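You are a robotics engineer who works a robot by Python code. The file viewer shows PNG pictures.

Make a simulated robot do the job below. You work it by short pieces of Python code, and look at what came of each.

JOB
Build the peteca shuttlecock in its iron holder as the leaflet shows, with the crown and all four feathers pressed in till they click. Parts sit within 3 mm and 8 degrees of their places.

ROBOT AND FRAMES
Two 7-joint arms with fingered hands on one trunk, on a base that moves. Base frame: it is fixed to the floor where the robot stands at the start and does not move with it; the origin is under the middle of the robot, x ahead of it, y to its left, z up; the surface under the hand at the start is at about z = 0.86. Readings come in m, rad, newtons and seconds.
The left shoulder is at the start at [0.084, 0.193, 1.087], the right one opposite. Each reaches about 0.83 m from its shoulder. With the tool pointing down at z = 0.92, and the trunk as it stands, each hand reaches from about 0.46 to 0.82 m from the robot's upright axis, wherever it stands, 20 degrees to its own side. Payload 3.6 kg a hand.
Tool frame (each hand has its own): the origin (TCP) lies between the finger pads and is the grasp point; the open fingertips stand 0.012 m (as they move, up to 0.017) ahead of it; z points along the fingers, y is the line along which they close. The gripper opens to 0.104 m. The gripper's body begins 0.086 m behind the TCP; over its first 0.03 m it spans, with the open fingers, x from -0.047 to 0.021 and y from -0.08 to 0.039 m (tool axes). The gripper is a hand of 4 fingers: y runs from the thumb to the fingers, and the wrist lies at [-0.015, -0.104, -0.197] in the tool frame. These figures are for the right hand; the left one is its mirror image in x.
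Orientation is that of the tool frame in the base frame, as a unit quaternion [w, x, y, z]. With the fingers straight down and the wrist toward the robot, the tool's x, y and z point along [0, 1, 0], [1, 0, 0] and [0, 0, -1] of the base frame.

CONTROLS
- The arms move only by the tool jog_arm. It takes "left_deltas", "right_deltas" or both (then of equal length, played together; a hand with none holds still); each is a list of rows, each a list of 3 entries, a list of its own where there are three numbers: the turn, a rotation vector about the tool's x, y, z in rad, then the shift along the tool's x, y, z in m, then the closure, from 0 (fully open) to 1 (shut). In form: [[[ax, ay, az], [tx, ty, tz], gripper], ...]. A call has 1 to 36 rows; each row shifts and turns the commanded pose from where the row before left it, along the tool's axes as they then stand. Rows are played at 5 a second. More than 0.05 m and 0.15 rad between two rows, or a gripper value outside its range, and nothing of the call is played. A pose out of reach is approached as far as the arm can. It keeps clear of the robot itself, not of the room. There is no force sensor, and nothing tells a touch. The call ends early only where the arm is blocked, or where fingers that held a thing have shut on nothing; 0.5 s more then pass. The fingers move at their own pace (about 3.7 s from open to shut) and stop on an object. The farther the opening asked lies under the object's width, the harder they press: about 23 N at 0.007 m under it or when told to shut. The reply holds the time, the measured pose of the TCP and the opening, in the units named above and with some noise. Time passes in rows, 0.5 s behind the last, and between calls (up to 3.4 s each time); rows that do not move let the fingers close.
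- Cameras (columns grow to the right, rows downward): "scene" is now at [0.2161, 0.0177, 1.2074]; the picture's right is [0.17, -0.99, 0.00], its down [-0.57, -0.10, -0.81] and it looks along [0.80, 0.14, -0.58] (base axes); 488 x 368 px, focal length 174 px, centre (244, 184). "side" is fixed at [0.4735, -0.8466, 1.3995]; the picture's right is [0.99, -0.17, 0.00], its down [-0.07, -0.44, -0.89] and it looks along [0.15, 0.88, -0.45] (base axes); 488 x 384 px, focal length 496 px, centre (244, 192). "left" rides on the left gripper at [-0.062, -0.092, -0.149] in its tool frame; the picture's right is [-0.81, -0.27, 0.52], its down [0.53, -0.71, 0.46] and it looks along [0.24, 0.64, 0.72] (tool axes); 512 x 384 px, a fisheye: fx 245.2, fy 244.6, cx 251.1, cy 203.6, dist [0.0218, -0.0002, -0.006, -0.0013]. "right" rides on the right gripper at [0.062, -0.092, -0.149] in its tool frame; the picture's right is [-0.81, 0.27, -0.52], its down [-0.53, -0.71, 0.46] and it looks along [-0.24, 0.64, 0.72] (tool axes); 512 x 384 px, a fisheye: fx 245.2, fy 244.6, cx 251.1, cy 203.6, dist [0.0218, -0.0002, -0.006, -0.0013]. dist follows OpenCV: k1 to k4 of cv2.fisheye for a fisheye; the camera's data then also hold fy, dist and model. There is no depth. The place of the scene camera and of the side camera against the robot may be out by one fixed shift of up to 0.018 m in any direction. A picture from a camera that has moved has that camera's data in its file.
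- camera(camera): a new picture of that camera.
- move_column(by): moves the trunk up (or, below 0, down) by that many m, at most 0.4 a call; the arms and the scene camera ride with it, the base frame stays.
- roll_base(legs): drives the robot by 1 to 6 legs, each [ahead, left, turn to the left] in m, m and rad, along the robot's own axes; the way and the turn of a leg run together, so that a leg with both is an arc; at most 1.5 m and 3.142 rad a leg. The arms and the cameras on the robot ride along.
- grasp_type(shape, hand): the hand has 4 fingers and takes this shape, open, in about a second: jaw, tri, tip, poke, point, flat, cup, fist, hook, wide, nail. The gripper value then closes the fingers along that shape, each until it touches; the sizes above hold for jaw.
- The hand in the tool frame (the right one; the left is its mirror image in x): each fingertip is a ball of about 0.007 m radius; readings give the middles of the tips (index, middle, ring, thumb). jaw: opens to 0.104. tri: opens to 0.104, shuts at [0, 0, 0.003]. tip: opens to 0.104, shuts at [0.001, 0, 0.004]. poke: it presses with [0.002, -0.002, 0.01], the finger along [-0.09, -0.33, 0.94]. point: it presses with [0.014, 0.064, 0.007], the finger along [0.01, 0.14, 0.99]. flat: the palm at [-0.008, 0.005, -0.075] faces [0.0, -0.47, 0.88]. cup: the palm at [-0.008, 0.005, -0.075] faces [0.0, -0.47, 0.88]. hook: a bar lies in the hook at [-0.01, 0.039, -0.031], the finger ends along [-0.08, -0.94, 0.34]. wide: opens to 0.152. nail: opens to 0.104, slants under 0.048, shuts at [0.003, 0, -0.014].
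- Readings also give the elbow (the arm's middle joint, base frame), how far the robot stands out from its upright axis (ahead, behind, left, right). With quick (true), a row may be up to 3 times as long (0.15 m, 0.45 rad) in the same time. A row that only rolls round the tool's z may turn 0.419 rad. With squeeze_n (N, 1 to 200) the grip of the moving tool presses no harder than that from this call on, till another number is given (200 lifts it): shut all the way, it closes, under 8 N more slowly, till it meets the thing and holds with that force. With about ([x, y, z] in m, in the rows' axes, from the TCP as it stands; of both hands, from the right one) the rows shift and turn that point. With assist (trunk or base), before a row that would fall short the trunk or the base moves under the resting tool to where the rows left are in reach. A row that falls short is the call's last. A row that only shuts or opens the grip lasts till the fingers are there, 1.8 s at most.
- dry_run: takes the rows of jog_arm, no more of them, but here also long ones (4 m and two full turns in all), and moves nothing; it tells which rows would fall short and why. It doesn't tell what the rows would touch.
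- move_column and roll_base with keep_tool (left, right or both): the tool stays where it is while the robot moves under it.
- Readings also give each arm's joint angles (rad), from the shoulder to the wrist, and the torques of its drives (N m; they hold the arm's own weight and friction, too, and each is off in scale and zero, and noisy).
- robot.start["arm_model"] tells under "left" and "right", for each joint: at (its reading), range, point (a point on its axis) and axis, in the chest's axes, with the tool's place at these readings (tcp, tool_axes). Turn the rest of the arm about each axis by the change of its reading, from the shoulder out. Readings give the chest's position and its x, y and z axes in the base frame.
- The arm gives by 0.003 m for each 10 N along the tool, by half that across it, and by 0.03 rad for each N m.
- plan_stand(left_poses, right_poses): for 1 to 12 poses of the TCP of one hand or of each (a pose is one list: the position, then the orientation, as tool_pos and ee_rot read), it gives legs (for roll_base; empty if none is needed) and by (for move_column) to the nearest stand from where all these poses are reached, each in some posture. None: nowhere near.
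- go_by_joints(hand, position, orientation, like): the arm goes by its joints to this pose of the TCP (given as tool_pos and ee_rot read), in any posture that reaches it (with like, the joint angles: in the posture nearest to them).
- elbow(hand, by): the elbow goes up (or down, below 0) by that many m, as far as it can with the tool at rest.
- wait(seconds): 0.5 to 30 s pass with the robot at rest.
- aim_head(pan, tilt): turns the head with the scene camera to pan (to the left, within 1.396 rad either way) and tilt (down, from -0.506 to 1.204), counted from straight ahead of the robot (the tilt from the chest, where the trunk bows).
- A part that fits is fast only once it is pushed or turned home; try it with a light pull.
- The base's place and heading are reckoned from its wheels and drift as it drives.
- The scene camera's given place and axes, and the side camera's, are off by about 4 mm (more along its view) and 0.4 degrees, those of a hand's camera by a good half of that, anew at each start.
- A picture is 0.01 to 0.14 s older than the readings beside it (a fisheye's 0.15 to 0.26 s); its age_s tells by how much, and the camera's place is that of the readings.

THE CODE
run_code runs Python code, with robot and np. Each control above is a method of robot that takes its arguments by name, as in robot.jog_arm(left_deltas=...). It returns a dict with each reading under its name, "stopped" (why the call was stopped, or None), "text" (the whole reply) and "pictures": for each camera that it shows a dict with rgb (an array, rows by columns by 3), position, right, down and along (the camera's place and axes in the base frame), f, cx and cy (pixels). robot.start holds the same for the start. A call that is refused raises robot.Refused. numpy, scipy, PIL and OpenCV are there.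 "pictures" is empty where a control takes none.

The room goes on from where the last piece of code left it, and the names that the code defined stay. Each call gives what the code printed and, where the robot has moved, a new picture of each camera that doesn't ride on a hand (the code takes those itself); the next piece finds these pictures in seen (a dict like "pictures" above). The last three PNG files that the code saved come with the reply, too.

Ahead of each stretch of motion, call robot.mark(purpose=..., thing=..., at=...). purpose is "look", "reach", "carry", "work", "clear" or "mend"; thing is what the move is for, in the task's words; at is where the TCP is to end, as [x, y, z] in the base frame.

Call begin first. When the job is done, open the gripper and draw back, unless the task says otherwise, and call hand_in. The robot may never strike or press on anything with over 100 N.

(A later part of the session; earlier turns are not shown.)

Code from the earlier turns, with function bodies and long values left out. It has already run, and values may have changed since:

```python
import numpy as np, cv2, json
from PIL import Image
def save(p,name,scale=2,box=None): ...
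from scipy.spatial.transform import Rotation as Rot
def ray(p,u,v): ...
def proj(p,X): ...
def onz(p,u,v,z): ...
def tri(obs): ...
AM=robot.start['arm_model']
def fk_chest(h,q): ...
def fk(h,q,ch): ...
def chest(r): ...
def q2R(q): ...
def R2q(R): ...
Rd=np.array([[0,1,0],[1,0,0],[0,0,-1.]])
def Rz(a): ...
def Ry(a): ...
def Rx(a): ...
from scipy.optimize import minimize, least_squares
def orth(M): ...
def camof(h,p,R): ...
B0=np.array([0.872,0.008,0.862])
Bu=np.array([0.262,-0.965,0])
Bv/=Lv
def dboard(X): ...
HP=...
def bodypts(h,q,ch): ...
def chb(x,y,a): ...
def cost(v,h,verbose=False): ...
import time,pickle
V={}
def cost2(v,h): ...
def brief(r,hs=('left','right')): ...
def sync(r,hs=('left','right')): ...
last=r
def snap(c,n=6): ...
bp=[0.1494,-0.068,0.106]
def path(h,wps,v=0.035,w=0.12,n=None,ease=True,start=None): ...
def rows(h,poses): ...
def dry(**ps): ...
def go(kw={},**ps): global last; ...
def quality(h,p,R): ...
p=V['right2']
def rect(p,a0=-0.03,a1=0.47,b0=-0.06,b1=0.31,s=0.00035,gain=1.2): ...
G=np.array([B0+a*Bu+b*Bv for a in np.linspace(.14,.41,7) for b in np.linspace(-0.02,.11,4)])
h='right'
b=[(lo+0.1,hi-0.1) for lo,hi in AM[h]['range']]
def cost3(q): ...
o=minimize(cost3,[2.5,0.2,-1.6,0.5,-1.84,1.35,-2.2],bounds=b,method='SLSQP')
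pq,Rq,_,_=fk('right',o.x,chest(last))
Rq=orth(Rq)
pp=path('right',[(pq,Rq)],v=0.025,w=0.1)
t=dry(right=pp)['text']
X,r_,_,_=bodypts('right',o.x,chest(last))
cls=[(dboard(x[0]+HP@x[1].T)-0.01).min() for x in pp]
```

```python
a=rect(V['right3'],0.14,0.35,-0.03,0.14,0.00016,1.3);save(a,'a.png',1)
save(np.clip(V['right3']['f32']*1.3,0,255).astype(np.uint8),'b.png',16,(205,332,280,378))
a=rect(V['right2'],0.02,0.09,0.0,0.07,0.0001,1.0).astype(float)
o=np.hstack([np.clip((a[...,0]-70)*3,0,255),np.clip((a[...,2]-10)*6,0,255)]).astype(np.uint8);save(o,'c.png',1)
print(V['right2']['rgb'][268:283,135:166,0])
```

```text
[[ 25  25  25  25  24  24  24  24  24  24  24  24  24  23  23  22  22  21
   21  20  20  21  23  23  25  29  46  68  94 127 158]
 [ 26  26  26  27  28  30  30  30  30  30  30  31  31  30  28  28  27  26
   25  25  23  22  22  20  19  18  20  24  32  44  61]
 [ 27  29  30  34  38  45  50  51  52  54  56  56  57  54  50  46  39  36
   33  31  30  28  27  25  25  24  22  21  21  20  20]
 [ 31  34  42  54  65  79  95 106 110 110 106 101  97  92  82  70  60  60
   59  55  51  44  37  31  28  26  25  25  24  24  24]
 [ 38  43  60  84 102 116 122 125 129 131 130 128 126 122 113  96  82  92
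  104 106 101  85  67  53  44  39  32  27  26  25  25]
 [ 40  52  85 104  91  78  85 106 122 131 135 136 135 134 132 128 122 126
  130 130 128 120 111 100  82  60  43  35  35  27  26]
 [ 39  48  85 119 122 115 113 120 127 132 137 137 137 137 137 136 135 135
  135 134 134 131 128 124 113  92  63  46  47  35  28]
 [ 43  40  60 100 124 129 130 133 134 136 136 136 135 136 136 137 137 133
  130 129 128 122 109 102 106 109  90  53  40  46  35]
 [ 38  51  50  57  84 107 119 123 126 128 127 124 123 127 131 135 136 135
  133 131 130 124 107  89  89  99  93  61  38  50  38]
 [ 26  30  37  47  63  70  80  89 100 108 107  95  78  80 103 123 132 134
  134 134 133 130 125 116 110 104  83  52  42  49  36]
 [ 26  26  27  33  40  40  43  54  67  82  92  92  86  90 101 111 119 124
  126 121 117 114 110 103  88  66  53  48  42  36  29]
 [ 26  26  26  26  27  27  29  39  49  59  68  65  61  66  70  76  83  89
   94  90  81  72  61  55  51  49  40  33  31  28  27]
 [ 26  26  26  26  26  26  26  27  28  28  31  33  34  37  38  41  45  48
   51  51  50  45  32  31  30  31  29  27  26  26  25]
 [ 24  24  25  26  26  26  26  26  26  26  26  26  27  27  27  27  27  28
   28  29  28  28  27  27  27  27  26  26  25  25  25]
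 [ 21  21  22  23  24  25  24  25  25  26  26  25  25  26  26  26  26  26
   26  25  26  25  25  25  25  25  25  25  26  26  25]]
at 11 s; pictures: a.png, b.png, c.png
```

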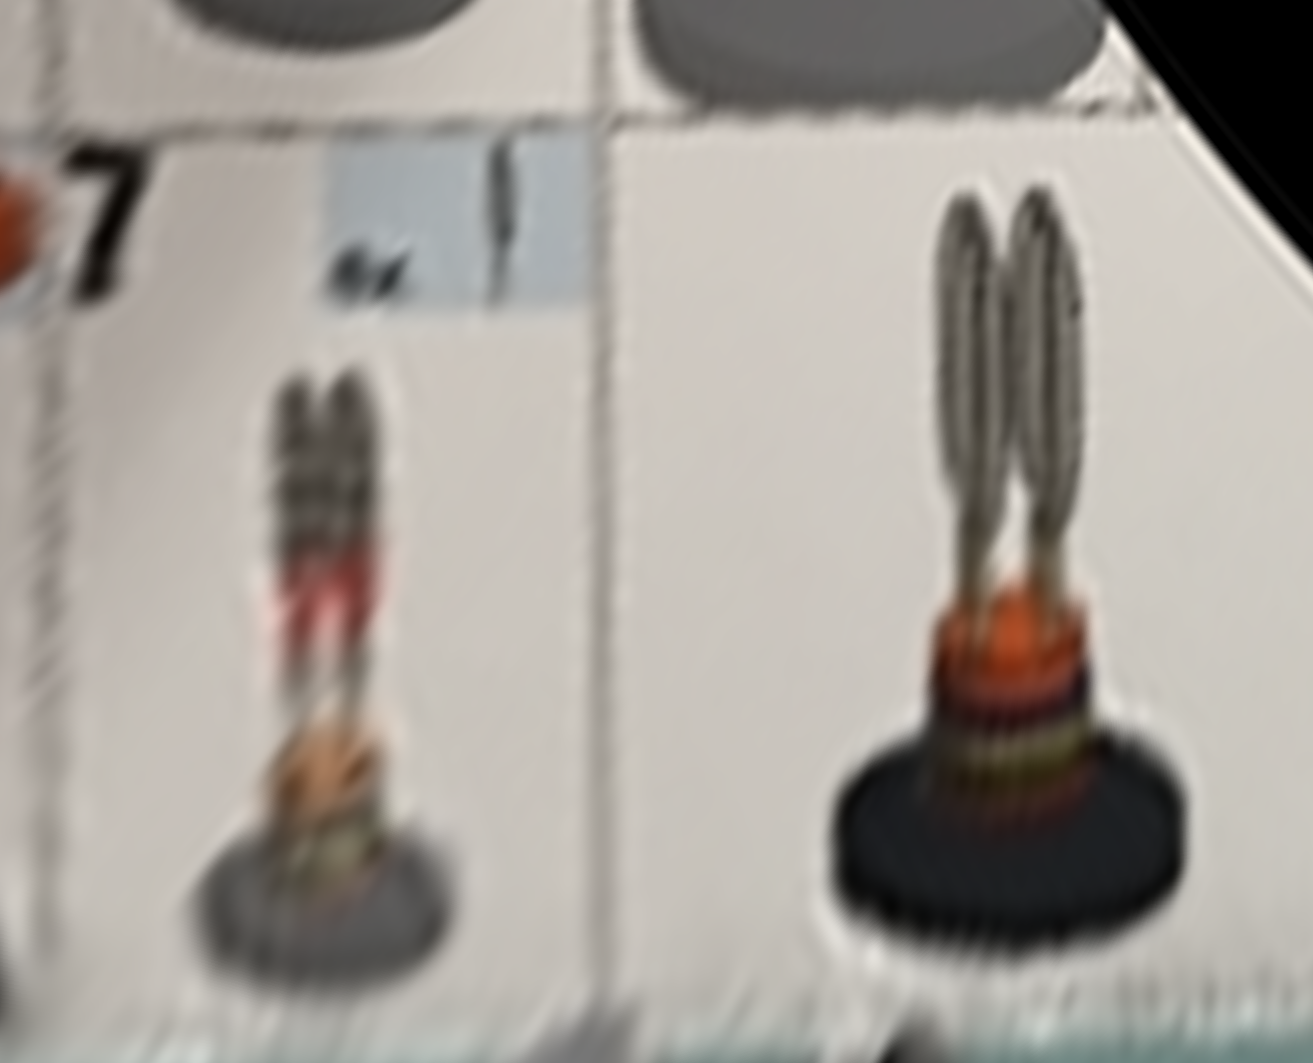

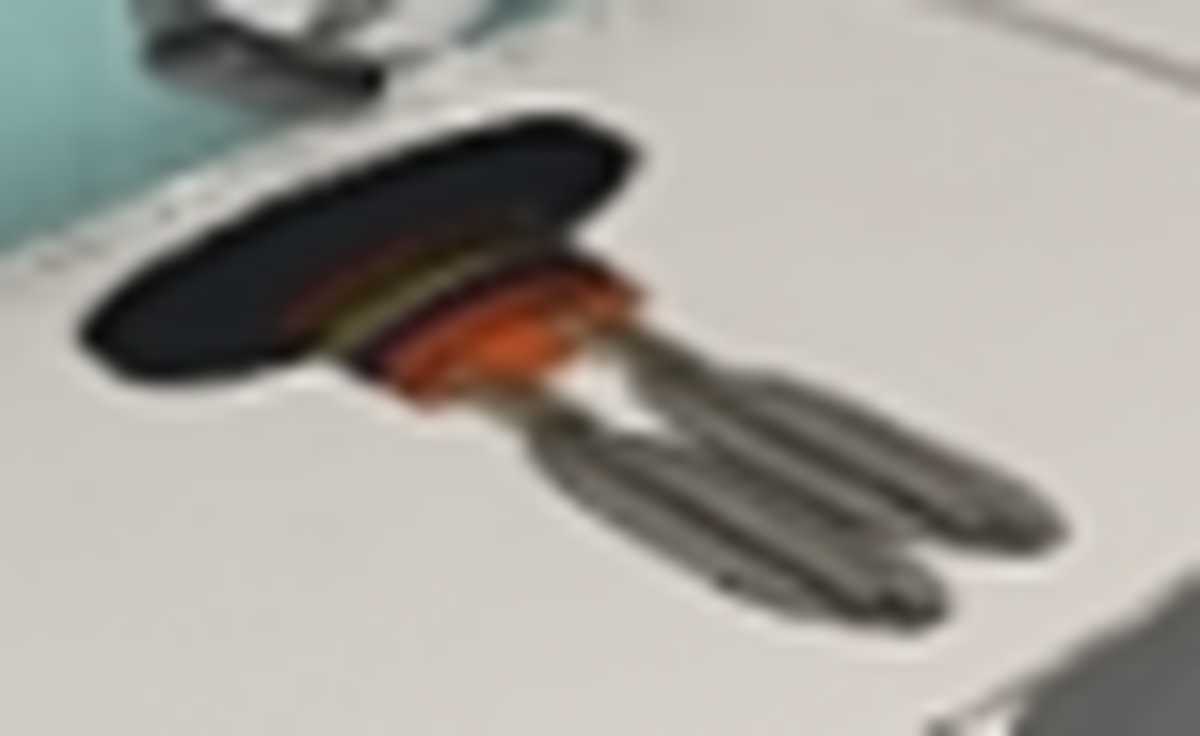

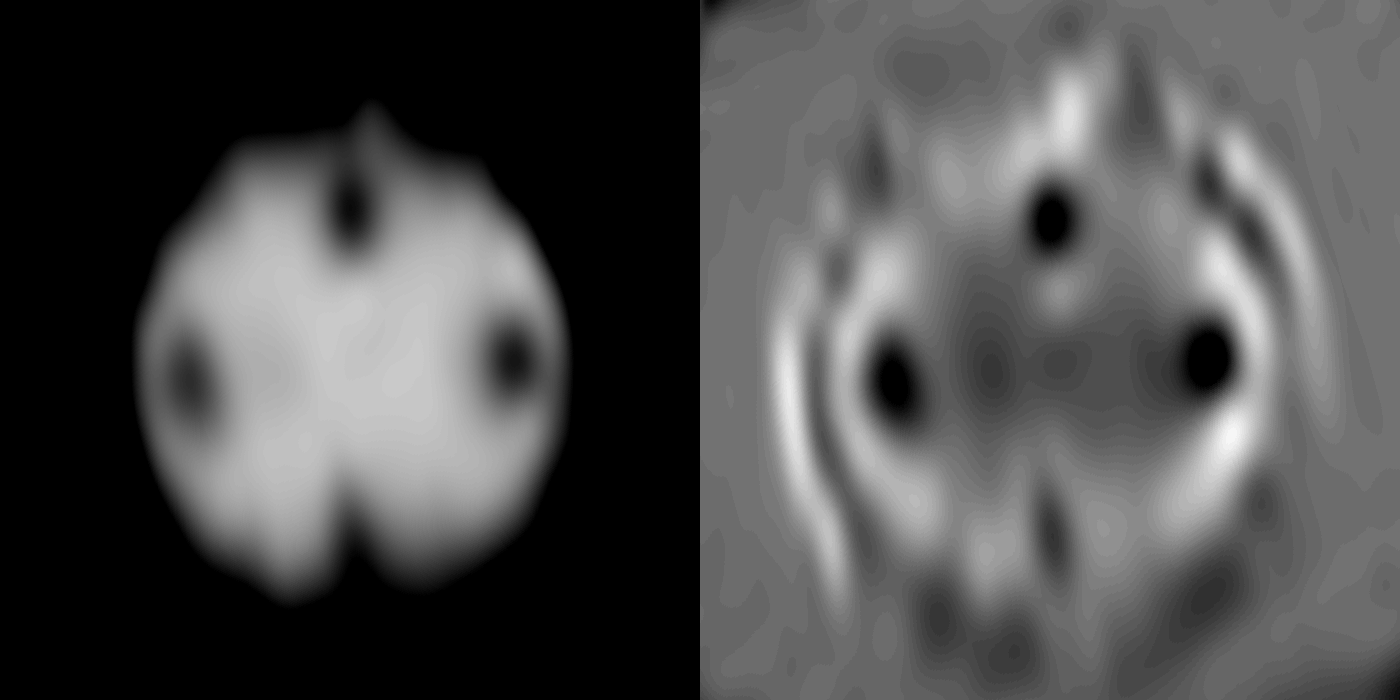

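```python
G=np.array([B0+a*Bu+b_*Bv for a in np.linspace(.02,.09,3) for b_ in np.linspace(0.0,.07,3)])
qn=np.array(last['right_joint angles'])
X,r_,_,_=bodypts('right',qn,chest(last));print('clear now',(dboard(X)-r_).min())
o=minimize(lambda q:cost3(q)+0.15*np.sum((q-qn)**2),qn,bounds=b,method='SLSQP');print(o.x);cost(np.r_[o.x,bp],'right',True)
pq,Rq,_,_=fk('right',o.x,chest(last));Rq=orth(Rq)
pp=path('right',[(pq,Rq)],v=0.025,w=0.1);t=dry(right=pp)['text']
cls=[(dboard(x[0]+HP@x[1].T)-0.01).min() for x in pp];print(np.array(cls))
Y=V['right2']['f32']@[.299,.587,.114]
np.set_printoptions(linewidth=200)
print(np.round(Y[269:282,135:166]).astype(int))
```

```text
clear now 0.07148976531441181
[ 2.4198  0.0396 -1.3675  0.45   -2.2255  1.6244 -1.6802]
res 2.7562047727232852 3.250343188359634 d 0.17824370825454974 vis 1.0 cl 0.0666268216510349 [0.0784 0.0932] cam [ 0.8769 -0.0494  1.2368] tcp [ 0.9027 -0.1338  1.0733] 
 [[ 0.807   0.5692  0.1574]
 [ 0.5462 -0.8207  0.1677]
 [ 0.2246 -0.0494 -0.9731]]
every row is in reach
right fingertips at the last pose, as now bent (base frame): [[0.939, -0.178, 1.068], [0.926, -0.187, 1.063], [0.911, -0.197, 1.063], [0.867, -0.085, 1.073]]
[0.0887 0.0856 0.0813 0.0773 0.0735 0.0699 0.0674 0.0663]
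[[27 27 27 26 26 27 26 25 25 25 25 25 25 25 24 24 24 24 24 25 23 23 23 22 20 19 20 25 32 44 60]
 [27 27 27 28 29 32 33 33 33 34 36 37 38 37 35 34 31 29 26 25 25 25 26 25 26 25 23 22 22 20 20]
 [29 29 32 38 43 51 61 69 71 70 67 63 61 59 54 46 40 41 39 36 34 30 28 26 25 25 25 25 25 25 24]
 [34 34 43 58 70 79 79 78 78 78 77 75 76 74 70 58 48 56 67 67 65 54 41 34 31 31 29 27 26 26 26]
 [34 38 60 69 53 38 42 57 68 73 75 77 76 76 77 76 71 75 77 77 76 72 69 64 53 41 31 30 34 27 26]
 [33 33 58 79 77 69 65 69 71 73 76 76 76 76 76 76 77 77 77 77 78 77 78 78 73 60 41 34 43 33 28]
 [39 30 38 65 80 79 78 78 77 77 77 77 76 76 76 76 75 73 71 72 74 70 61 57 64 71 61 36 33 43 34]
 [36 46 38 34 51 67 74 75 75 75 75 73 73 75 77 77 76 76 74 74 75 72 60 46 48 60 62 43 30 46 38]
 [26 28 33 38 46 46 50 55 62 67 65 55 40 40 58 71 76 77 77 77 78 79 77 72 71 70 57 37 35 47 36]
 [27 27 27 30 35 31 30 36 45 55 63 64 58 60 66 71 73 75 76 73 71 71 71 68 58 43 37 40 38 35 29]
 [27 27 27 27 27 25 25 34 40 47 54 50 45 48 49 51 55 58 62 58 52 46 39 37 37 39 34 31 31 28 27]
 [27 27 27 27 27 27 27 27 27 25 28 29 29 31 31 32 34 36 37 37 38 35 25 26 27 29 28 27 27 27 26]
 [25 25 27 27 27 27 27 27 27 27 27 27 27 27 27 26 26 26 25 26 26 27 27 27 27 27 27 27 26 26 26]]
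at 11 s; pictures: scene, side
```

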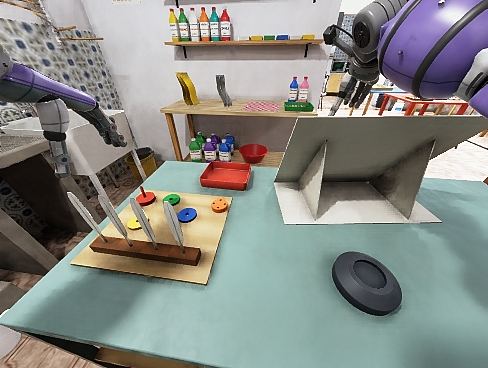

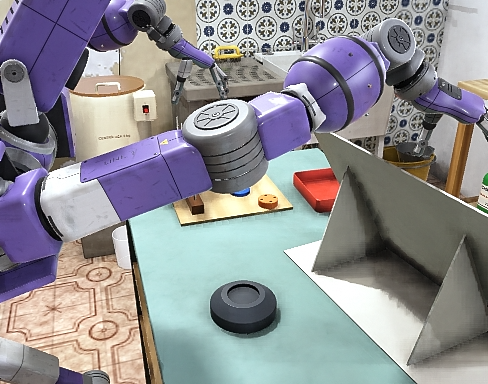

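```python
pq2=pq+[-0.004,0,0.006]
pp=path('right',[(pq2,Rq)],v=0.025,w=0.1);t=dry(right=pp)['text']
assert 'every row' in t
robot.mark(purpose='look',thing='leaflet',at=[float(x) for x in pq2])
go(right=pp);V['right4']=snap('right',24)
save(rect(V['right4']),'a.png',1)
save(rect(V['right4'],0.0,0.11,-0.01,0.10,0.0001,1.6),'b.png',1)
save(rect(V['right4'],0.14,0.35,-0.03,0.14,0.00016,1.3),'c.png',1)
```

```text
every row is in reach
right fingertips at the last pose, as now bent (base frame): [[0.935, -0.177, 1.074], [0.922, -0.187, 1.069], [0.908, -0.197, 1.069], [0.863, -0.085, 1.079]]
t 12.8 stopped None base [0.1507, -0.0669, 0.107] chest [0.2148, -0.0594, 1.0971]
right [0.8966, -0.1327, 1.0788] err mm [-0.7  0.6  0.6] deg [ 0.22  0.04 -0.03] w 0.1039 q [2.452, 0.068, -1.478, 0.503, -2.108, 1.627, -1.644] tau [17.47, 0.78, 3.06, 0.05, -0.64, -0.15, 0.01]
["right joints allow a turn about the tool's z of: [0.0, -1.396]"]
at 13 s; pictures: scene, side, a.png, b.png, c.png
```

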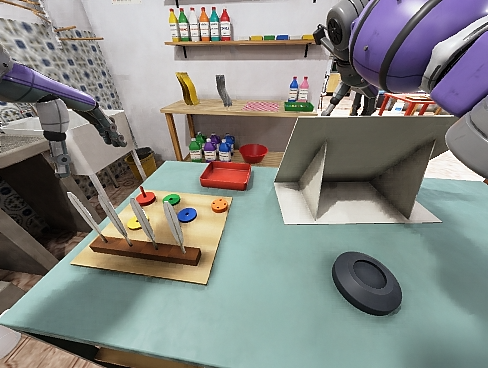

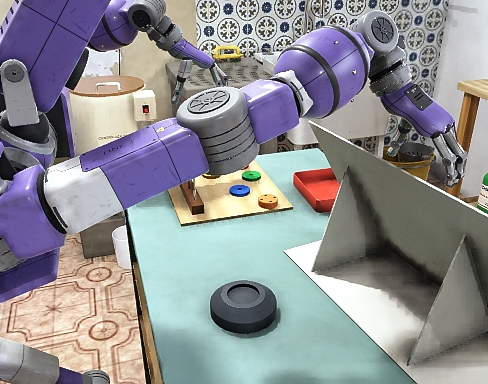

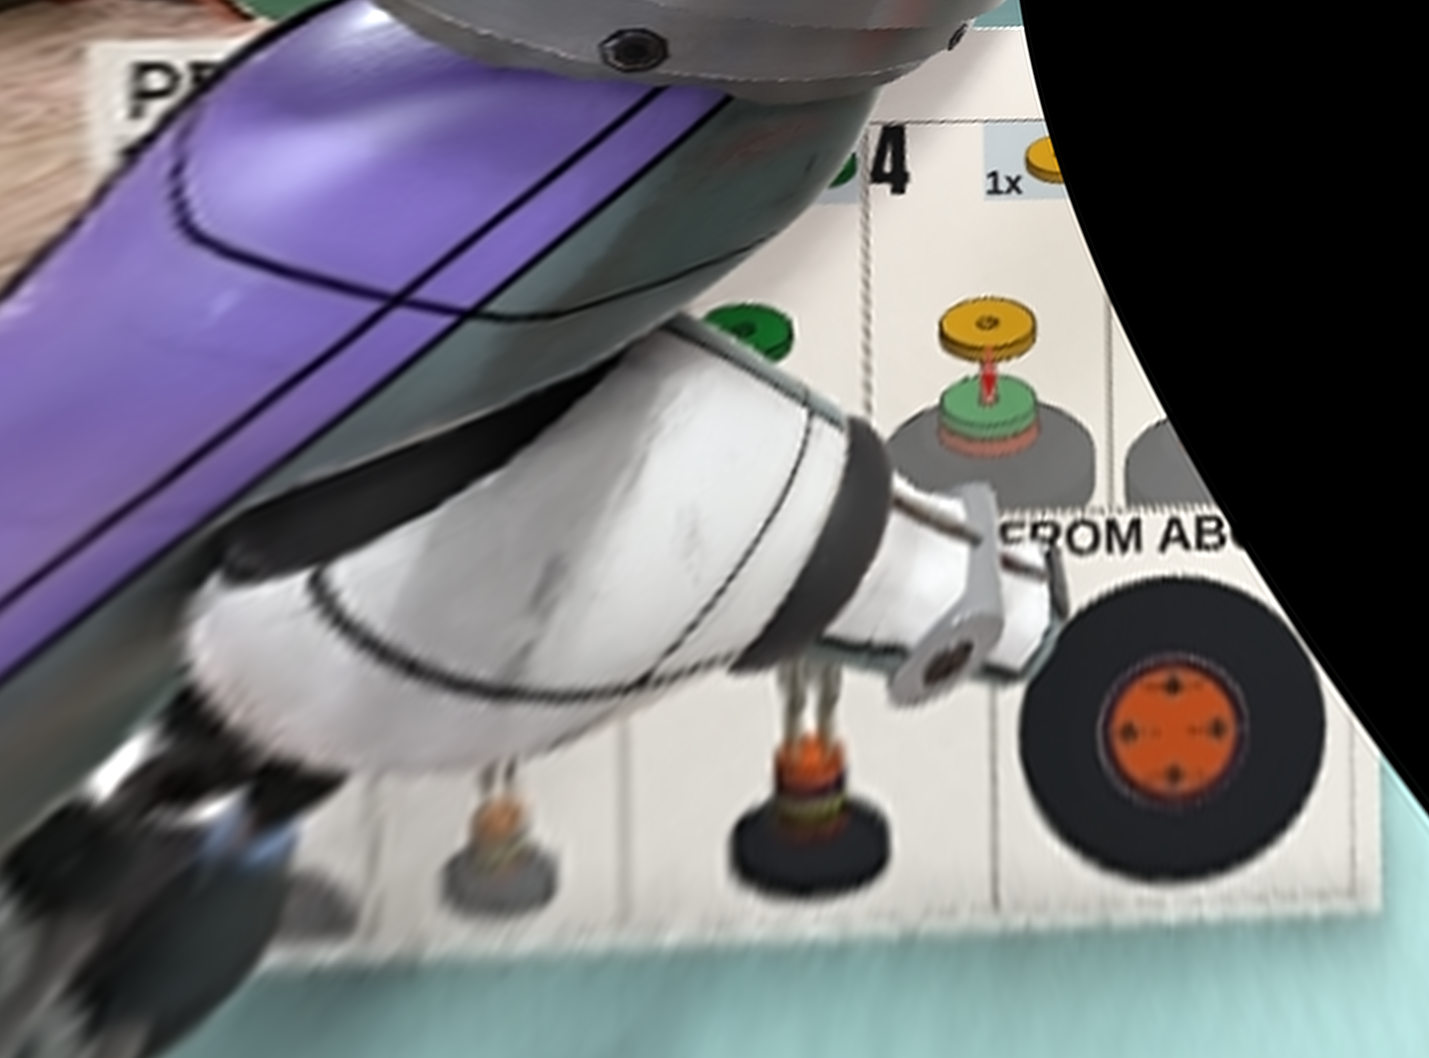

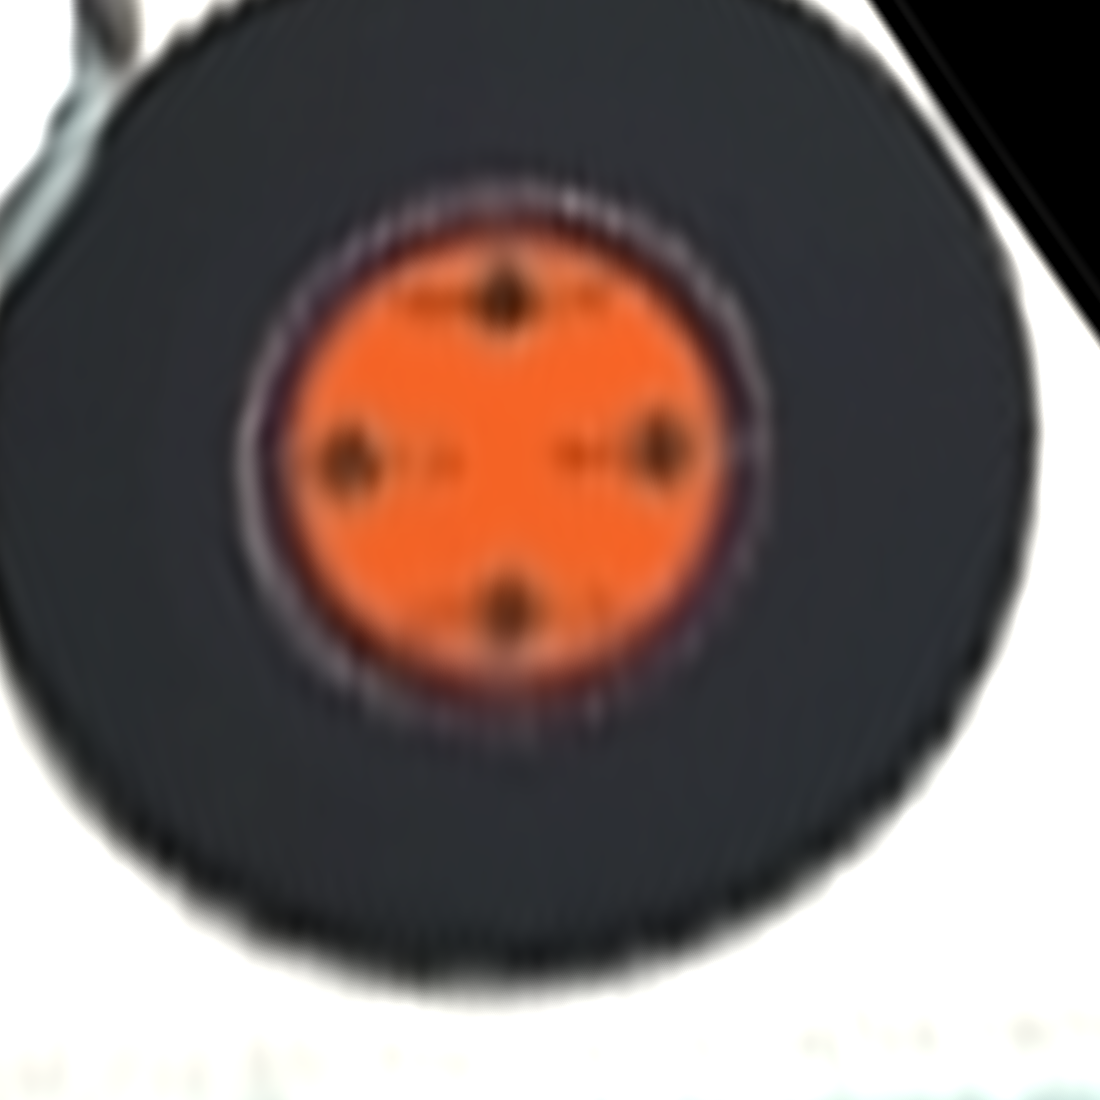

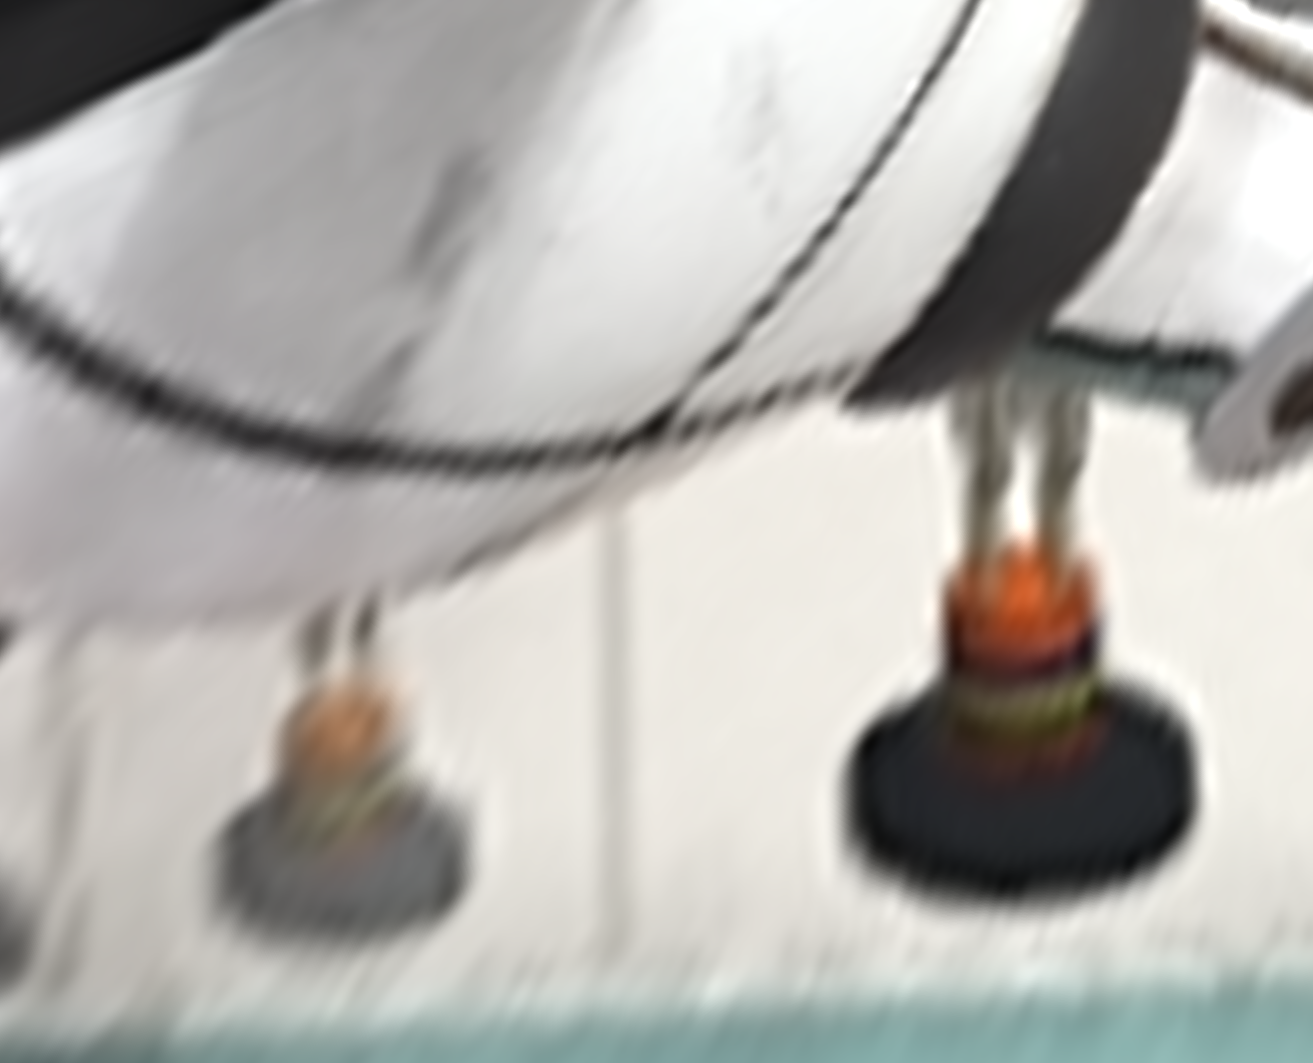

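```python
def crop(p,c,w=40,s=10,marks=(),gain=1.0,lines=(),grid=True,hh=None):
    hh=hh or w
    x0,y0=int(round(c[0]))-w//2,int(round(c[1]))-hh//2
    xs=(np.arange(w*s)+.5)/s-.5+x0;ys=(np.arange(hh*s)+.5)/s-.5+y0
    Xg,Yg=np.meshgrid(xs.astype(np.float32),ys.astype(np.float32))
    im=np.ascontiguousarray(np.clip(gain*cv2.remap(p['f32'],Xg,Yg,cv2.INTER_CUBIC),0,255).astype(np.uint8))
    T=lambda m:(int(round((m[0]-x0+.5)*s-.5)),int(round((m[1]-y0+.5)*s-.5)))
    if grid:
        st=10 if w<130 else 20
        for x in range(x0,x0+w):
            if x%st==0: u=T((x,0))[0];cv2.line(im,(u,0),(u,8),(0,0,0),1);cv2.putText(im,str(x),(u-12,20),0,0.4,(255,0,255),1)
        for y in range(y0,y0+hh):
            if y%st==0: u=T((0,y))[1];cv2.line(im,(0,u),(8,u),(0,0,0),1);cv2.putText(im,str(y),(10,u+4),0,0.4,(255,0,255),1)
    for m in marks: cv2.circle(im,T(m),1,(0,255,255),-1)
    for l in lines: cv2.polylines(im,[np.array([T(m) for m in l],np.int32)],False,(255,0,255),1,cv2.LINE_AA)
    return im
def sheet(ims,name,nc=4):
    H=max(i.shape[0] for i in ims);W=max(i.shape[1] for i in ims);nr=(len(ims)+nc-1)//nc
    o=np.zeros((nr*H,min(nc,len(ims))*W,3),np.uint8)
    for k,i in enumerate(ims): o[k//nc*H:k//nc*H+i.shape[0],k%nc*W:k%nc*W+i.shape[1]]=i
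    Image.fromarray(o).save(name)
L0=lambda x,y:(V['left0'],230+x/6-.5,90+y/6-.5)
L1=lambda x,y:(V['left1'],x/2.5-.5,y/2.5-.5)
S0=lambda x,y:(V['side0'],150+x/8-.5,100+y/8-.5)
R0=lambda x,y:(V['right0'],x/2-.5,y/2-.5)
OB={'green':[L0(353,490),L1(775,544),S0(811,596),R0(167,208)],
'yellow':[L0(392,772),L1(779,701),S0(492,580),R0(93,240)],
'blue':[L0(626,436),L1(911,542),S0(717,712),R0(187,257)],
'redtop':[L0(170,641),L1(680,612),S0(715,489),R0(119,187)],
'pintip':[L1(654,594),S0(713,376),R0(120,164)],
'crown':[L0(717,200),L1(968,418),S0(945,788),R0(260,259)],
'f1b':[L0(1024,550),L1(1099,648),S0(360,795),R0(160,337)],
'f2b':[L0(850,700),L1(1003,716),S0(317,706),R0(114,312)],
'f3b':[L0(664,858),L1(900,778),S0(283,622),R0(74,288)],
'f4b':[L0(470,1005),L1(799,829),S0(243,548),R0(38,265)],
'f1t':[L0(982,124),L1(1158,526),S0(338,328),R0(159,238)],
'f2t':[L0(744,322),L1(1019,636),S0(293,250),R0(106,209)],
'f3t':[L0(474,546),L1(836,754),S0(254,186),R0(61,186)],
'f4t':[L0(185,780),S0(217,132),R0(23,163)]}
X0={}
for k,o in OB.items():
    X0[k],e=tri([x for x in o if x[0]['cam']!='side']);print(k,X0[k],e,tri(o))
```

```text
green [0.683  0.2975 0.8825] [0.001, 0.0012, 0.0009] (array([0.6881, 0.2993, 0.8717]), [0.0036, 0.0013, 0.0085, 0.0058])
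yellow [0.5836 0.3284 0.8824] [0.001, 0.0009, 0.0002] (array([0.5879, 0.3318, 0.8694]), [0.0041, 0.0012, 0.0075, 0.0059])
blue [0.6398 0.2189 0.8826] [0.0007, 0.0007, 0.0001] (array([0.6441, 0.2188, 0.8721]), [0.0034, 0.0016, 0.0075, 0.0056])
redtop [0.6631 0.3707 0.8904] [0.0014, 0.0009, 0.0006] (array([0.6688, 0.3749, 0.8785]), [0.005, 0.0007, 0.0084, 0.0048])
pintip [0.6618 0.3691 0.9273] [0.0008, 0.0008] (array([0.6668, 0.3746, 0.9163]), [0.0011, 0.0051, 0.0048])
crown [0.6928 0.1472 0.8907] [0.0006, 0.0008, 0.0012] (array([0.6986, 0.1455, 0.88  ]), [0.0041, 0.0024, 0.0081, 0.0058])
f1b [0.5274 0.1575 0.9001] [0.0019, 0.0019, 0.0006] (array([0.5307, 0.1555, 0.8868]), [0.0022, 0.0035, 0.0074, 0.0084])
f2b [0.5195 0.2171 0.9003] [0.0012, 0.0016, 0.0005] (array([0.5229, 0.217 , 0.8857]), [0.003, 0.0028, 0.0077, 0.0085])
f3b [0.5122 0.2764 0.8994] [0.0017, 0.0013, 0.0011] (array([0.5158, 0.2786, 0.8844]), [0.0022, 0.0021, 0.0067, 0.0084])
f4b [0.5046 0.3343 0.9018] [0.0023, 0.002, 0.0015] (array([0.5081, 0.3395, 0.8843]), [0.0024, 0.0018, 0.0082, 0.0096])
f1t [0.5278 0.1564 1.0373] [0.0004, 0.0013, 0.0011] (array([0.5306, 0.154 , 1.0288]), [0.0036, 0.0025, 0.0083, 0.0069])
f2t [0.5203 0.2152 1.0376] [0.0015, 0.002, 0.0007] (array([0.5228, 0.2146, 1.029 ]), [0.0032, 0.0027, 0.0078, 0.0066])
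f3t [0.5132 0.2769 1.0347] [0.0009, 0.002, 0.0012] (array([0.5155, 0.2784, 1.026 ]), [0.0046, 0.0025, 0.0073, 0.0049])
f4t [0.5082 0.3388 1.0329] [0.0015, 0.0015] (array([0.5097, 0.3417, 1.0236]), [0.0031, 0.0092, 0.007])
at 13 s; pictures: none, as the robot has not moved
```

```python
def Ryaw(a): return Rz(a)@Rd
def ik(h,p,R,ch,q0,ez=None,wm=0.02):
    rg=np.array(AM[h]['range']);mid=rg.mean(1);half=(rg[:,1]-rg[:,0])/2
    def f(q):
        pp_,RR,pts,_=fk(h,q,ch)
        o=[(pp_-p)*10,Rot.from_matrix(RR@R.T).as_rotvec()*2,wm*((q-mid)/half)**3]
        if ez is not None: o.append([0.3*(pts[3][2]-ez)])
        return np.concatenate(o)
    o=least_squares(f,np.clip(q0,rg[:,0]+1e-3,rg[:,1]-1e-3),bounds=(rg[:,0],rg[:,1]),max_nfev=30)
    return o.x,np.linalg.norm(o.fun[:6])/10,np.min(np.minimum(o.x-rg[:,0],rg[:,1]-o.x))
T={'red':([0.663,0.371,0.88],-50),'green':([0.683,0.2975,0.878],-55),'yellow':([0.584,0.328,0.878],-82),'blue':([0.64,0.219,0.878],-82),'crown':([0.693,0.147,0.88],-55),
'f1':([0.528,0.157,1.02],8),'f4':([0.507,0.338,1.02],8),'f1up':([0.528,0.157,1.07],8),'hold':([0.58,-0.2,0.90],-50),'holdf':([0.58,-0.2,1.09],-35)}
q0=np.array(last['left_joint angles'])
t0=time.time()
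for bpz in [(0.07,0,0,0.1),(0.05,-0.02,0.107,0.1),(0.09,-0.03,0.107,0.1),(0.05,0.02,-0.1,0.1)]:
    c,C=chb(*bpz[:3]);ch=(c+[0,0,bpz[3]],C);print(bpz)
    for k,(p_,yw) in T.items():
        q,e,m=ik('left',np.array(p_),Ryaw(yw),ch,q0)
        print('  ',k,np.round(q,2),'err %.4f margin %.2f'%(e,m),'elbow',np.round(fk('left',q,ch)[2][3],2))
print(time.time()-t0)
```

```text
(0.07, 0, 0, 0.1)
   red [ 1.47  0.96 -0.76  1.13  1.65 -1.2  -0.95] err 0.0000 margin 0.81 elbow [0.32 0.44 1.08]
   green [-0.95  2.24  1.1   1.17  2.4  -0.77 -1.11] err 0.0000 margin 0.20 elbow [0.37 0.42 1.18]
   yellow [ 1.46  1.07 -0.89  1.35  1.88 -1.36 -1.34] err 0.0000 margin 0.64 elbow [0.3  0.46 1.09]
   blue [-0.96  2.31  1.13  1.28  2.41 -0.93 -1.37] err 0.0000 margin 0.20 elbow [0.38 0.41 1.18]
   crown [-0.94  2.45  1.12  1.34  2.09 -0.58 -0.6 ] err 0.0000 margin 0.12 elbow [0.41 0.37 1.19]
   f1 [-0.34  2.25  0.97  2.4   1.11 -1.26  1.71] err 0.0001 margin 0.11 elbow [0.34 0.42 1.3 ]
   f4 [ 0.2   1.47  0.55  2.34  1.13 -1.33  0.88] err 0.0000 margin 0.17 elbow [0.17 0.5  1.16]
   f1up [-0.23  2.24  1.05  2.36  1.3  -1.3   1.6 ] err 0.0000 margin 0.15 elbow [0.32 0.42 1.32]
   hold [-1.15  2.57  1.4   1.98  0.73 -0.54  0.94] err 0.1359 margin 0.00 elbow [0.43 0.34 1.14]
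   holdf [-0.85  2.57  1.57  2.06  1.07 -0.78  1.11] err 0.1349 margin 0.00 elbow [0.43 0.34 1.23]
(0.05, -0.02, 0.107, 0.1)
   red [ 1.68  0.69 -0.82  0.76  1.59 -1.28 -1.13] err 0.0000 margin 0.73 elbow [0.33 0.39 1.09]
   green [-1.09  2.49  1.3   0.81  2.37 -0.95 -1.21] err 0.0001 margin 0.07 elbow [0.36 0.37 1.15]
   yellow [ 1.64  0.83 -0.98  1.06  1.82 -1.46 -1.44] err 0.0001 margin 0.54 elbow [0.3  0.42 1.09]
   blue [-1.07  2.54  1.29  0.97  2.38 -1.1  -1.45] err 0.0001 margin 0.03 elbow [0.37 0.36 1.16]
   crown [-1.15  2.57  1.48  1.17  1.89 -0.76 -0.65] err 0.0115 margin 0.00 elbow [0.37 0.35 1.14]
   f1 [-0.39  2.37  1.    2.25  1.13 -1.16  1.61] err 0.0000 margin 0.20 elbow [0.3  0.4  1.31]
   f4 [ 0.05  1.86  0.51  2.18  1.22 -0.97  0.98] err 0.0000 margin 0.34 elbow [0.15 0.48 1.26]
   f1up [-0.37  2.33  1.15  2.22  1.28 -1.26  1.48] err 0.0000 margin 0.24 elbow [0.29 0.41 1.31]
   hold [-1.15  2.57  1.39  1.98  0.74 -0.46  0.87] err 0.1634 margin 0.00 elbow [0.37 0.35 1.14]
   holdf [-0.88  2.57  1.57  2.06  1.05 -0.69  1.04] err 0.1588 margin 0.00 elbow [0.37 0.35 1.22]
(0.09, -0.03, 0.107, 0.1)
   red [ 1.51  0.82 -0.7   1.04  1.57 -1.29 -1.03] err 0.0000 margin 0.71 elbow [0.32 0.41 1.07]
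   green [-1.    2.33  1.16  1.1   2.4  -0.83 -1.16] err 0.0000 margin 0.16 elbow [0.36 0.4  1.17]
   yellow [ 1.58  0.99 -1.01  1.27  1.9  -1.4  -1.4 ] err 0.0000 margin 0.61 elbow [0.3  0.43 1.09]
   blue [-0.99  2.39  1.17  1.23  2.4  -0.98 -1.41] err 0.0000 margin 0.17 elbow [0.38 0.39 1.18]
   crown [-0.97  2.51  1.17  1.32  2.1  -0.63 -0.66] err 0.0001 margin 0.05 elbow [0.4  0.36 1.18]
   f1 [-0.35  2.28  0.98  2.4   1.11 -1.21  1.66] err 0.0000 margin 0.11 elbow [0.31 0.41 1.31]
   f4 [ 0.57  1.77  0.02  2.29  1.22 -1.    0.93] err 0.0000 margin 0.22 elbow [0.15 0.48 1.25]
   f1up [-0.26  2.25  1.08  2.37  1.3  -1.26  1.54] err 0.0000 margin 0.15 elbow [0.3  0.41 1.32]
   hold [-1.15  2.57  1.38  2.04  0.71 -0.52  0.91] err 0.1448 margin 0.00 elbow [0.41 0.34 1.14]
   holdf [-0.85  2.57  1.57  2.13  1.07 -0.74  1.09] err 0.1428 margin 0.00 elbow [0.41 0.34 1.23]
(0.05, 0.02, -0.1, 0.1)
   red [ 1.37  1.03 -0.66  1.16  1.65 -1.18 -0.92] err 0.0000 margin 0.83 elbow [0.32 0.45 1.08]
   green [ 1.43  0.9  -0.69  1.19  1.55 -1.2  -0.85] err 0.0000 margin 0.81 elbow [0.35 0.42 1.07]
   yellow [ 1.36  1.15 -0.8   1.37  1.9  -1.33 -1.31] err 0.0000 margin 0.68 elbow [0.3  0.47 1.1 ]
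   blue [-0.88  2.25  1.    1.29  2.51 -0.88 -1.4 ] err 0.0002 margin 0.27 elbow [0.39 0.41 1.19]
   crown [-0.91  2.38  1.07  1.34  2.11 -0.56 -0.58] err 0.0000 margin 0.18 elbow [0.42 0.37 1.19]
   f1 [-0.31  2.2   0.93  2.39  1.12 -1.29  1.73] err 0.0000 margin 0.12 elbow [0.34 0.42 1.3 ]
   f4 [ 0.04  1.38  0.75  2.35  1.1  -1.42  0.89] err 0.0000 margin 0.16 elbow [0.18 0.51 1.14]
   f1up [-0.16  2.21  0.96  2.35  1.3  -1.31  1.63] err 0.0001 margin 0.16 elbow [0.33 0.42 1.33]
   hold [-1.15  2.57  1.41  1.9   0.77 -0.58  0.94] err 0.1196 margin 0.00 elbow [0.44 0.32 1.14]
   holdf [-0.84  2.57  1.57  1.98  1.09 -0.84  1.1 ] err 0.1199 margin 0.00 elbow [0.44 0.32 1.23]
1.7555818557739258
at 13 s; pictures: none, as the robot has not moved
```

```python
q0=np.array([1.6,0.8,-0.9,1.5,1.5,-1.2,0.])
for bpz in [(0.07,0,0,0.1),(0.05,0,0,0.13),(0.05,0.0,0.05,0.13),(0.06,0.02,-0.1,0.13)]:
    c,C=chb(*bpz[:3]);ch=(c+[0,0,bpz[3]],C);print(bpz)
    for k,(p_,yw) in T.items():
        q,e,m=ik('left',np.array(p_),Ryaw(yw),ch,q0,ez=p_[2]+0.29 if p_[2]<0.95 else 1.22)
        print('  ',k,np.round(q,2),'err %.4f margin %.2f'%(e,m),'elbow',np.round(fk('left',q,ch)[2][3],2))
```

```text
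(0.07, 0, 0, 0.1)
   red [ 1.96  1.06 -1.65  1.13  2.17 -0.91 -1.07] err 0.0000 margin 0.69 elbow [0.33 0.45 1.15]
   green [ 1.84  0.94 -1.42  1.17  1.96 -0.96 -0.94] err 0.0001 margin 0.91 elbow [0.35 0.43 1.13]
   yellow [ 1.94  1.14 -1.63  1.35  2.21 -1.15 -1.45] err 0.0000 margin 0.65 elbow [0.31 0.46 1.15]
   blue [ 1.94  0.87 -1.59  1.28  2.11 -1.07 -1.24] err 0.0000 margin 0.75 elbow [0.37 0.41 1.14]
   crown [ 2.06  0.73 -1.78  1.34  1.88 -0.69 -0.52] err 0.0000 margin 0.78 elbow [0.4  0.38 1.16]
   f1 [ 2.31  0.99 -1.62  2.4   1.04 -1.55  1.56] err 0.0000 margin 0.11 elbow [0.35 0.44 1.22]
   f4 [-0.4   1.51  1.11  2.34  1.14 -1.27  0.91] err 0.0001 margin 0.17 elbow [0.17 0.51 1.18]
   f1up [ 2.3   0.97 -1.41  2.36  1.18 -1.67  1.48] err 0.0000 margin 0.15 elbow [0.35 0.43 1.22]
   hold [ 2.16 -0.01 -1.87  1.45  1.12 -0.78  0.86] err 0.0000 margin 0.39 elbow [0.47 0.16 1.18]
   holdf [ 2.24 -0.04 -1.35  1.47  1.13 -1.39  0.91] err 0.0000 margin 0.36 elbow [0.46 0.15 1.22]
(0.05, 0, 0, 0.13)
   red [ 1.83  0.95 -1.5   0.94  2.14 -0.95 -1.15] err 0.0000 margin 0.73 elbow [0.33 0.43 1.15]
   green [ 1.87  0.83 -1.55  0.97  2.1  -0.92 -1.08] err 0.0000 margin 0.76 elbow [0.36 0.4  1.15]
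   yellow [ 1.8   1.04 -1.49  1.19  2.16 -1.18 -1.51] err 0.0000 margin 0.70 elbow [0.31 0.45 1.16]
   blue [ 1.89  0.77 -1.6   1.1   2.15 -1.07 -1.35] err 0.0000 margin 0.71 elbow [0.37 0.39 1.15]
   crown [ 1.9   0.65 -1.6   1.17  1.82 -0.76 -0.62] err 0.0000 margin 0.96 elbow [0.39 0.36 1.15]
   f1 [ 2.16  0.97 -1.58  2.33  0.93 -1.53  1.52] err 0.0000 margin 0.18 elbow [0.33 0.43 1.22]
   f4 [ 1.37  1.56 -0.78  2.28  1.05 -1.17  0.96] err 0.0000 margin 0.24 elbow [0.16 0.5  1.22]
   f1up [ 2.15  0.95 -1.38  2.31  1.06 -1.65  1.44] err 0.0000 margin 0.20 elbow [0.34 0.43 1.22]
   hold [ 2.06 -0.03 -1.85  1.33  1.11 -0.74  0.75] err 0.0000 margin 0.37 elbow [0.44 0.15 1.18]
   holdf [ 2.15 -0.05 -1.34  1.42  1.05 -1.37  0.85] err 0.0000 margin 0.35 elbow [0.44 0.15 1.22]
(0.05, 0.0, 0.05, 0.13)
   red [ 1.85  0.85 -1.51  0.88  2.13 -0.97 -1.16] err 0.0000 margin 0.73 elbow [0.33 0.42 1.15]
   green [ 1.89  0.74 -1.57  0.9   2.11 -0.93 -1.1 ] err 0.0000 margin 0.75 elbow [0.36 0.4  1.15]
   yellow [ 1.84  0.95 -1.53  1.14  2.17 -1.18 -1.52] err 0.0000 margin 0.69 elbow [0.31 0.44 1.16]
   blue [ 1.91  0.68 -1.61  1.03  2.16 -1.09 -1.36] err 0.0000 margin 0.70 elbow [0.37 0.38 1.15]
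   crown [ 1.94  0.56 -1.68  1.1   1.9  -0.74 -0.66] err 0.0001 margin 0.89 elbow [0.39 0.35 1.16]
   f1 [ 2.16  0.89 -1.58  2.29  0.93 -1.52  1.51] err 0.0000 margin 0.22 elbow [0.33 0.43 1.22]
   f4 [ 1.89  1.47 -1.3   2.25  1.05 -1.19  0.96] err 0.0000 margin 0.26 elbow [0.17 0.51 1.21]
   f1up [ 2.16  0.88 -1.39  2.28  1.05 -1.64  1.43] err 0.0000 margin 0.24 elbow [0.33 0.43 1.22]
   hold [ 2.06 -0.11 -1.86  1.26  1.15 -0.73  0.7 ] err 0.0000 margin 0.29 elbow [0.43 0.15 1.18]
   holdf [ 2.15 -0.12 -1.33  1.36  1.05 -1.35  0.81] err 0.0000 margin 0.28 elbow [0.43 0.15 1.22]
(0.06, 0.02, -0.1, 0.13)
   red [ 1.65  1.15 -1.29  1.17  2.01 -0.91 -1.02] err 0.0000 margin 0.85 elbow [0.33 0.46 1.15]
   green [ 1.8   1.03 -1.49  1.2   2.02 -0.85 -0.96] err 0.0000 margin 0.85 elbow [0.36 0.44 1.16]
   yellow [ 1.66  1.22 -1.36  1.38  2.13 -1.11 -1.43] err 0.0000 margin 0.74 elbow [0.31 0.47 1.16]
   blue [ 1.83  0.96 -1.54  1.3   2.08 -1.   -1.24] err 0.0000 margin 0.78 elbow [0.38 0.42 1.15]
   crown [ 1.92  0.82 -1.66  1.36  1.75 -0.68 -0.47] err 0.0000 margin 0.90 elbow [0.41 0.39 1.16]
   f1 [ 2.16  1.06 -1.58  2.43  0.93 -1.6   1.61] err 0.0000 margin 0.08 elbow [0.37 0.44 1.22]
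   f4 [-0.26  1.37  0.92  2.39  1.02 -1.31  0.93] err 0.0001 margin 0.12 elbow [0.18 0.51 1.18]
   f1up [ 2.16  1.04 -1.37  2.41  1.08 -1.71  1.53] err 0.0000 margin 0.10 elbow [0.37 0.44 1.22]
   hold [ 2.07  0.05 -1.85  1.42  1.02 -0.79  0.88] err 0.0000 margin 0.45 elbow [0.47 0.16 1.18]
   holdf [ 2.15  0.03 -1.34  1.49  1.03 -1.41  0.93] err 0.0000 margin 0.43 elbow [0.47 0.15 1.22]
at 13 s; pictures: none, as the robot has not moved
```

```python
robot.mark(purpose='clear',thing='leaflet',at=[0.79,-0.11,1.21])
r=robot.move_column(by=0.13);last=r;sync(r);print(r['text'])
```

```text
t: 14.8
left_tool_pos: [0.5615, 0.3163, 1.2051]
left_ee_rot: [-0.001, 0.668, 0.744, -0.002]
left_grip_width: 0.1038
left_shape: jaw
left_fingertips: [[-0.0061, 0.0585, 0.0026], [0.0108, 0.0598, 0.0038], [0.0276, 0.06, -0.0004], [0.0004, -0.0593, 0.0026]]
left_joint angles: [0.375, 1.988, 0.377, 1.979, 1.752, -1.14, 0.583]
left_joint torques: [6.01, 7.57, 9.89, -4.05, -0.31, 0.67, 0.03]
left_elbow: [0.1893, 0.4138, 1.3548]
right_tool_pos: [0.8754, -0.1361, 1.2865]
right_ee_rot: [-0.047, 0.941, 0.297, 0.156]
right_grip_width: 0.1039
right_shape: jaw
right_fingertips: [[0.0059, 0.0582, 0.0033], [-0.0109, 0.0596, 0.0038], [-0.0282, 0.0587, 0.0005], [-0.0003, -0.0593, 0.002]]
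right_joint angles: [2.416, -0.075, -1.588, 0.197, -2.002, 1.531, -1.78]
right_joint torques: [17.42, 0.95, 1.37, -0.34, -0.45, -0.36, -0.08]
right_elbow: [0.4988, -0.1705, 1.3498]
trunk travel left (down, up): [-0.447, 0.089]
robot x, y, heading: [0.1508, -0.067, 0.107]
stands out: [0.762, 0.26, 0.55, 0.26]
chest position: [0.1877, -0.0612, 1.2264]
chest axes: [[0.9125, 0.0961, -0.3977], [-0.1048, 0.9945, 0.0], [0.3955, 0.0417, 0.9175]]
head pan, tilt: [0.173, 0.623]
the right hand was carried 0.022 m aside
at 15 s; pictures: scene, side
```

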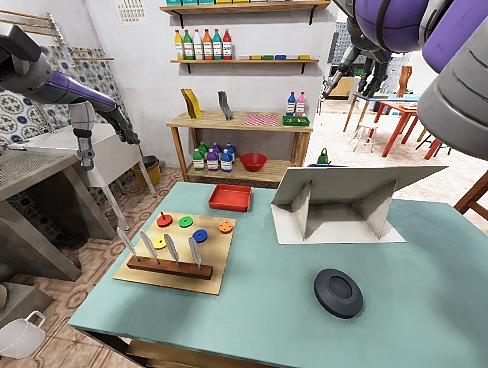

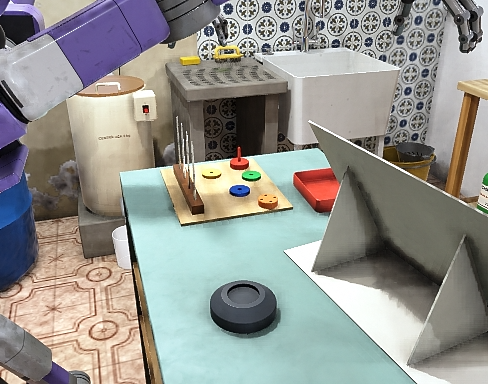

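```python
V['left5']=snap('left');V['right5']=snap('right')
x,y,a=last['robot x, y, heading'];tx,ty,ta=0.072,0.0,0.05
d=Rz(-np.degrees((a+ta)/2))@np.array([tx-x,ty-y,0])
robot.mark(purpose='reach',thing='red base of the peteca',at=[0.663,0.371,0.88])
r=robot.roll_base(legs=[[float(d[0]),float(d[1]),ta-a]]);last=r;sync(r);print(r['text'])
for c in ['scene','side','left','right']: V[c+'6']=snap(c)
save(V['left6'],'a.png',2);save(V['right6'],'b.png',2)
```

```text
t: 16.8
left_tool_pos: [0.5026, 0.3578, 1.2071]
left_ee_rot: [-0.001, 0.689, 0.724, 0.0]
left_grip_width: 0.1038
left_shape: jaw
left_fingertips: [[-0.0061, 0.0585, 0.0026], [0.0108, 0.0598, 0.0038], [0.0276, 0.06, -0.0004], [0.0004, -0.0593, 0.0026]]
left_joint angles: [0.375, 1.99, 0.38, 1.977, 1.754, -1.14, 0.583]
left_joint torques: [5.63, 7.51, 9.82, -4.25, -0.33, 0.75, 0.09]
left_elbow: [0.1368, 0.4749, 1.3544]
right_tool_pos: [0.7901, -0.112, 1.288]
right_ee_rot: [-0.042, 0.949, 0.27, 0.158]
right_grip_width: 0.1039
right_shape: jaw
right_fingertips: [[0.0059, 0.0582, 0.0033], [-0.0109, 0.0596, 0.0038], [-0.0282, 0.0587, 0.0005], [-0.0003, -0.0593, 0.002]]
right_joint angles: [2.417, -0.075, -1.588, 0.197, -2.002, 1.531, -1.78]
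right_joint torques: [17.12, 1.13, 1.32, -0.07, -0.49, -0.47, -0.05]
right_elbow: [0.4111, -0.1253, 1.3458]
trunk travel left (down, up): [-0.448, 0.088]
robot x, y, heading: [0.0671, -0.0033, 0.049]
stands out: [0.762, 0.26, 0.549, 0.26]
chest position: [0.1089, 0.0006, 1.227]
chest axes: [[0.9165, 0.0448, -0.3976], [-0.0487, 0.9988, 0.0003], [0.3971, 0.019, 0.9176]]
head pan, tilt: [0.173, 0.623]
at 17 s; pictures: scene, side, a.png, b.png
```

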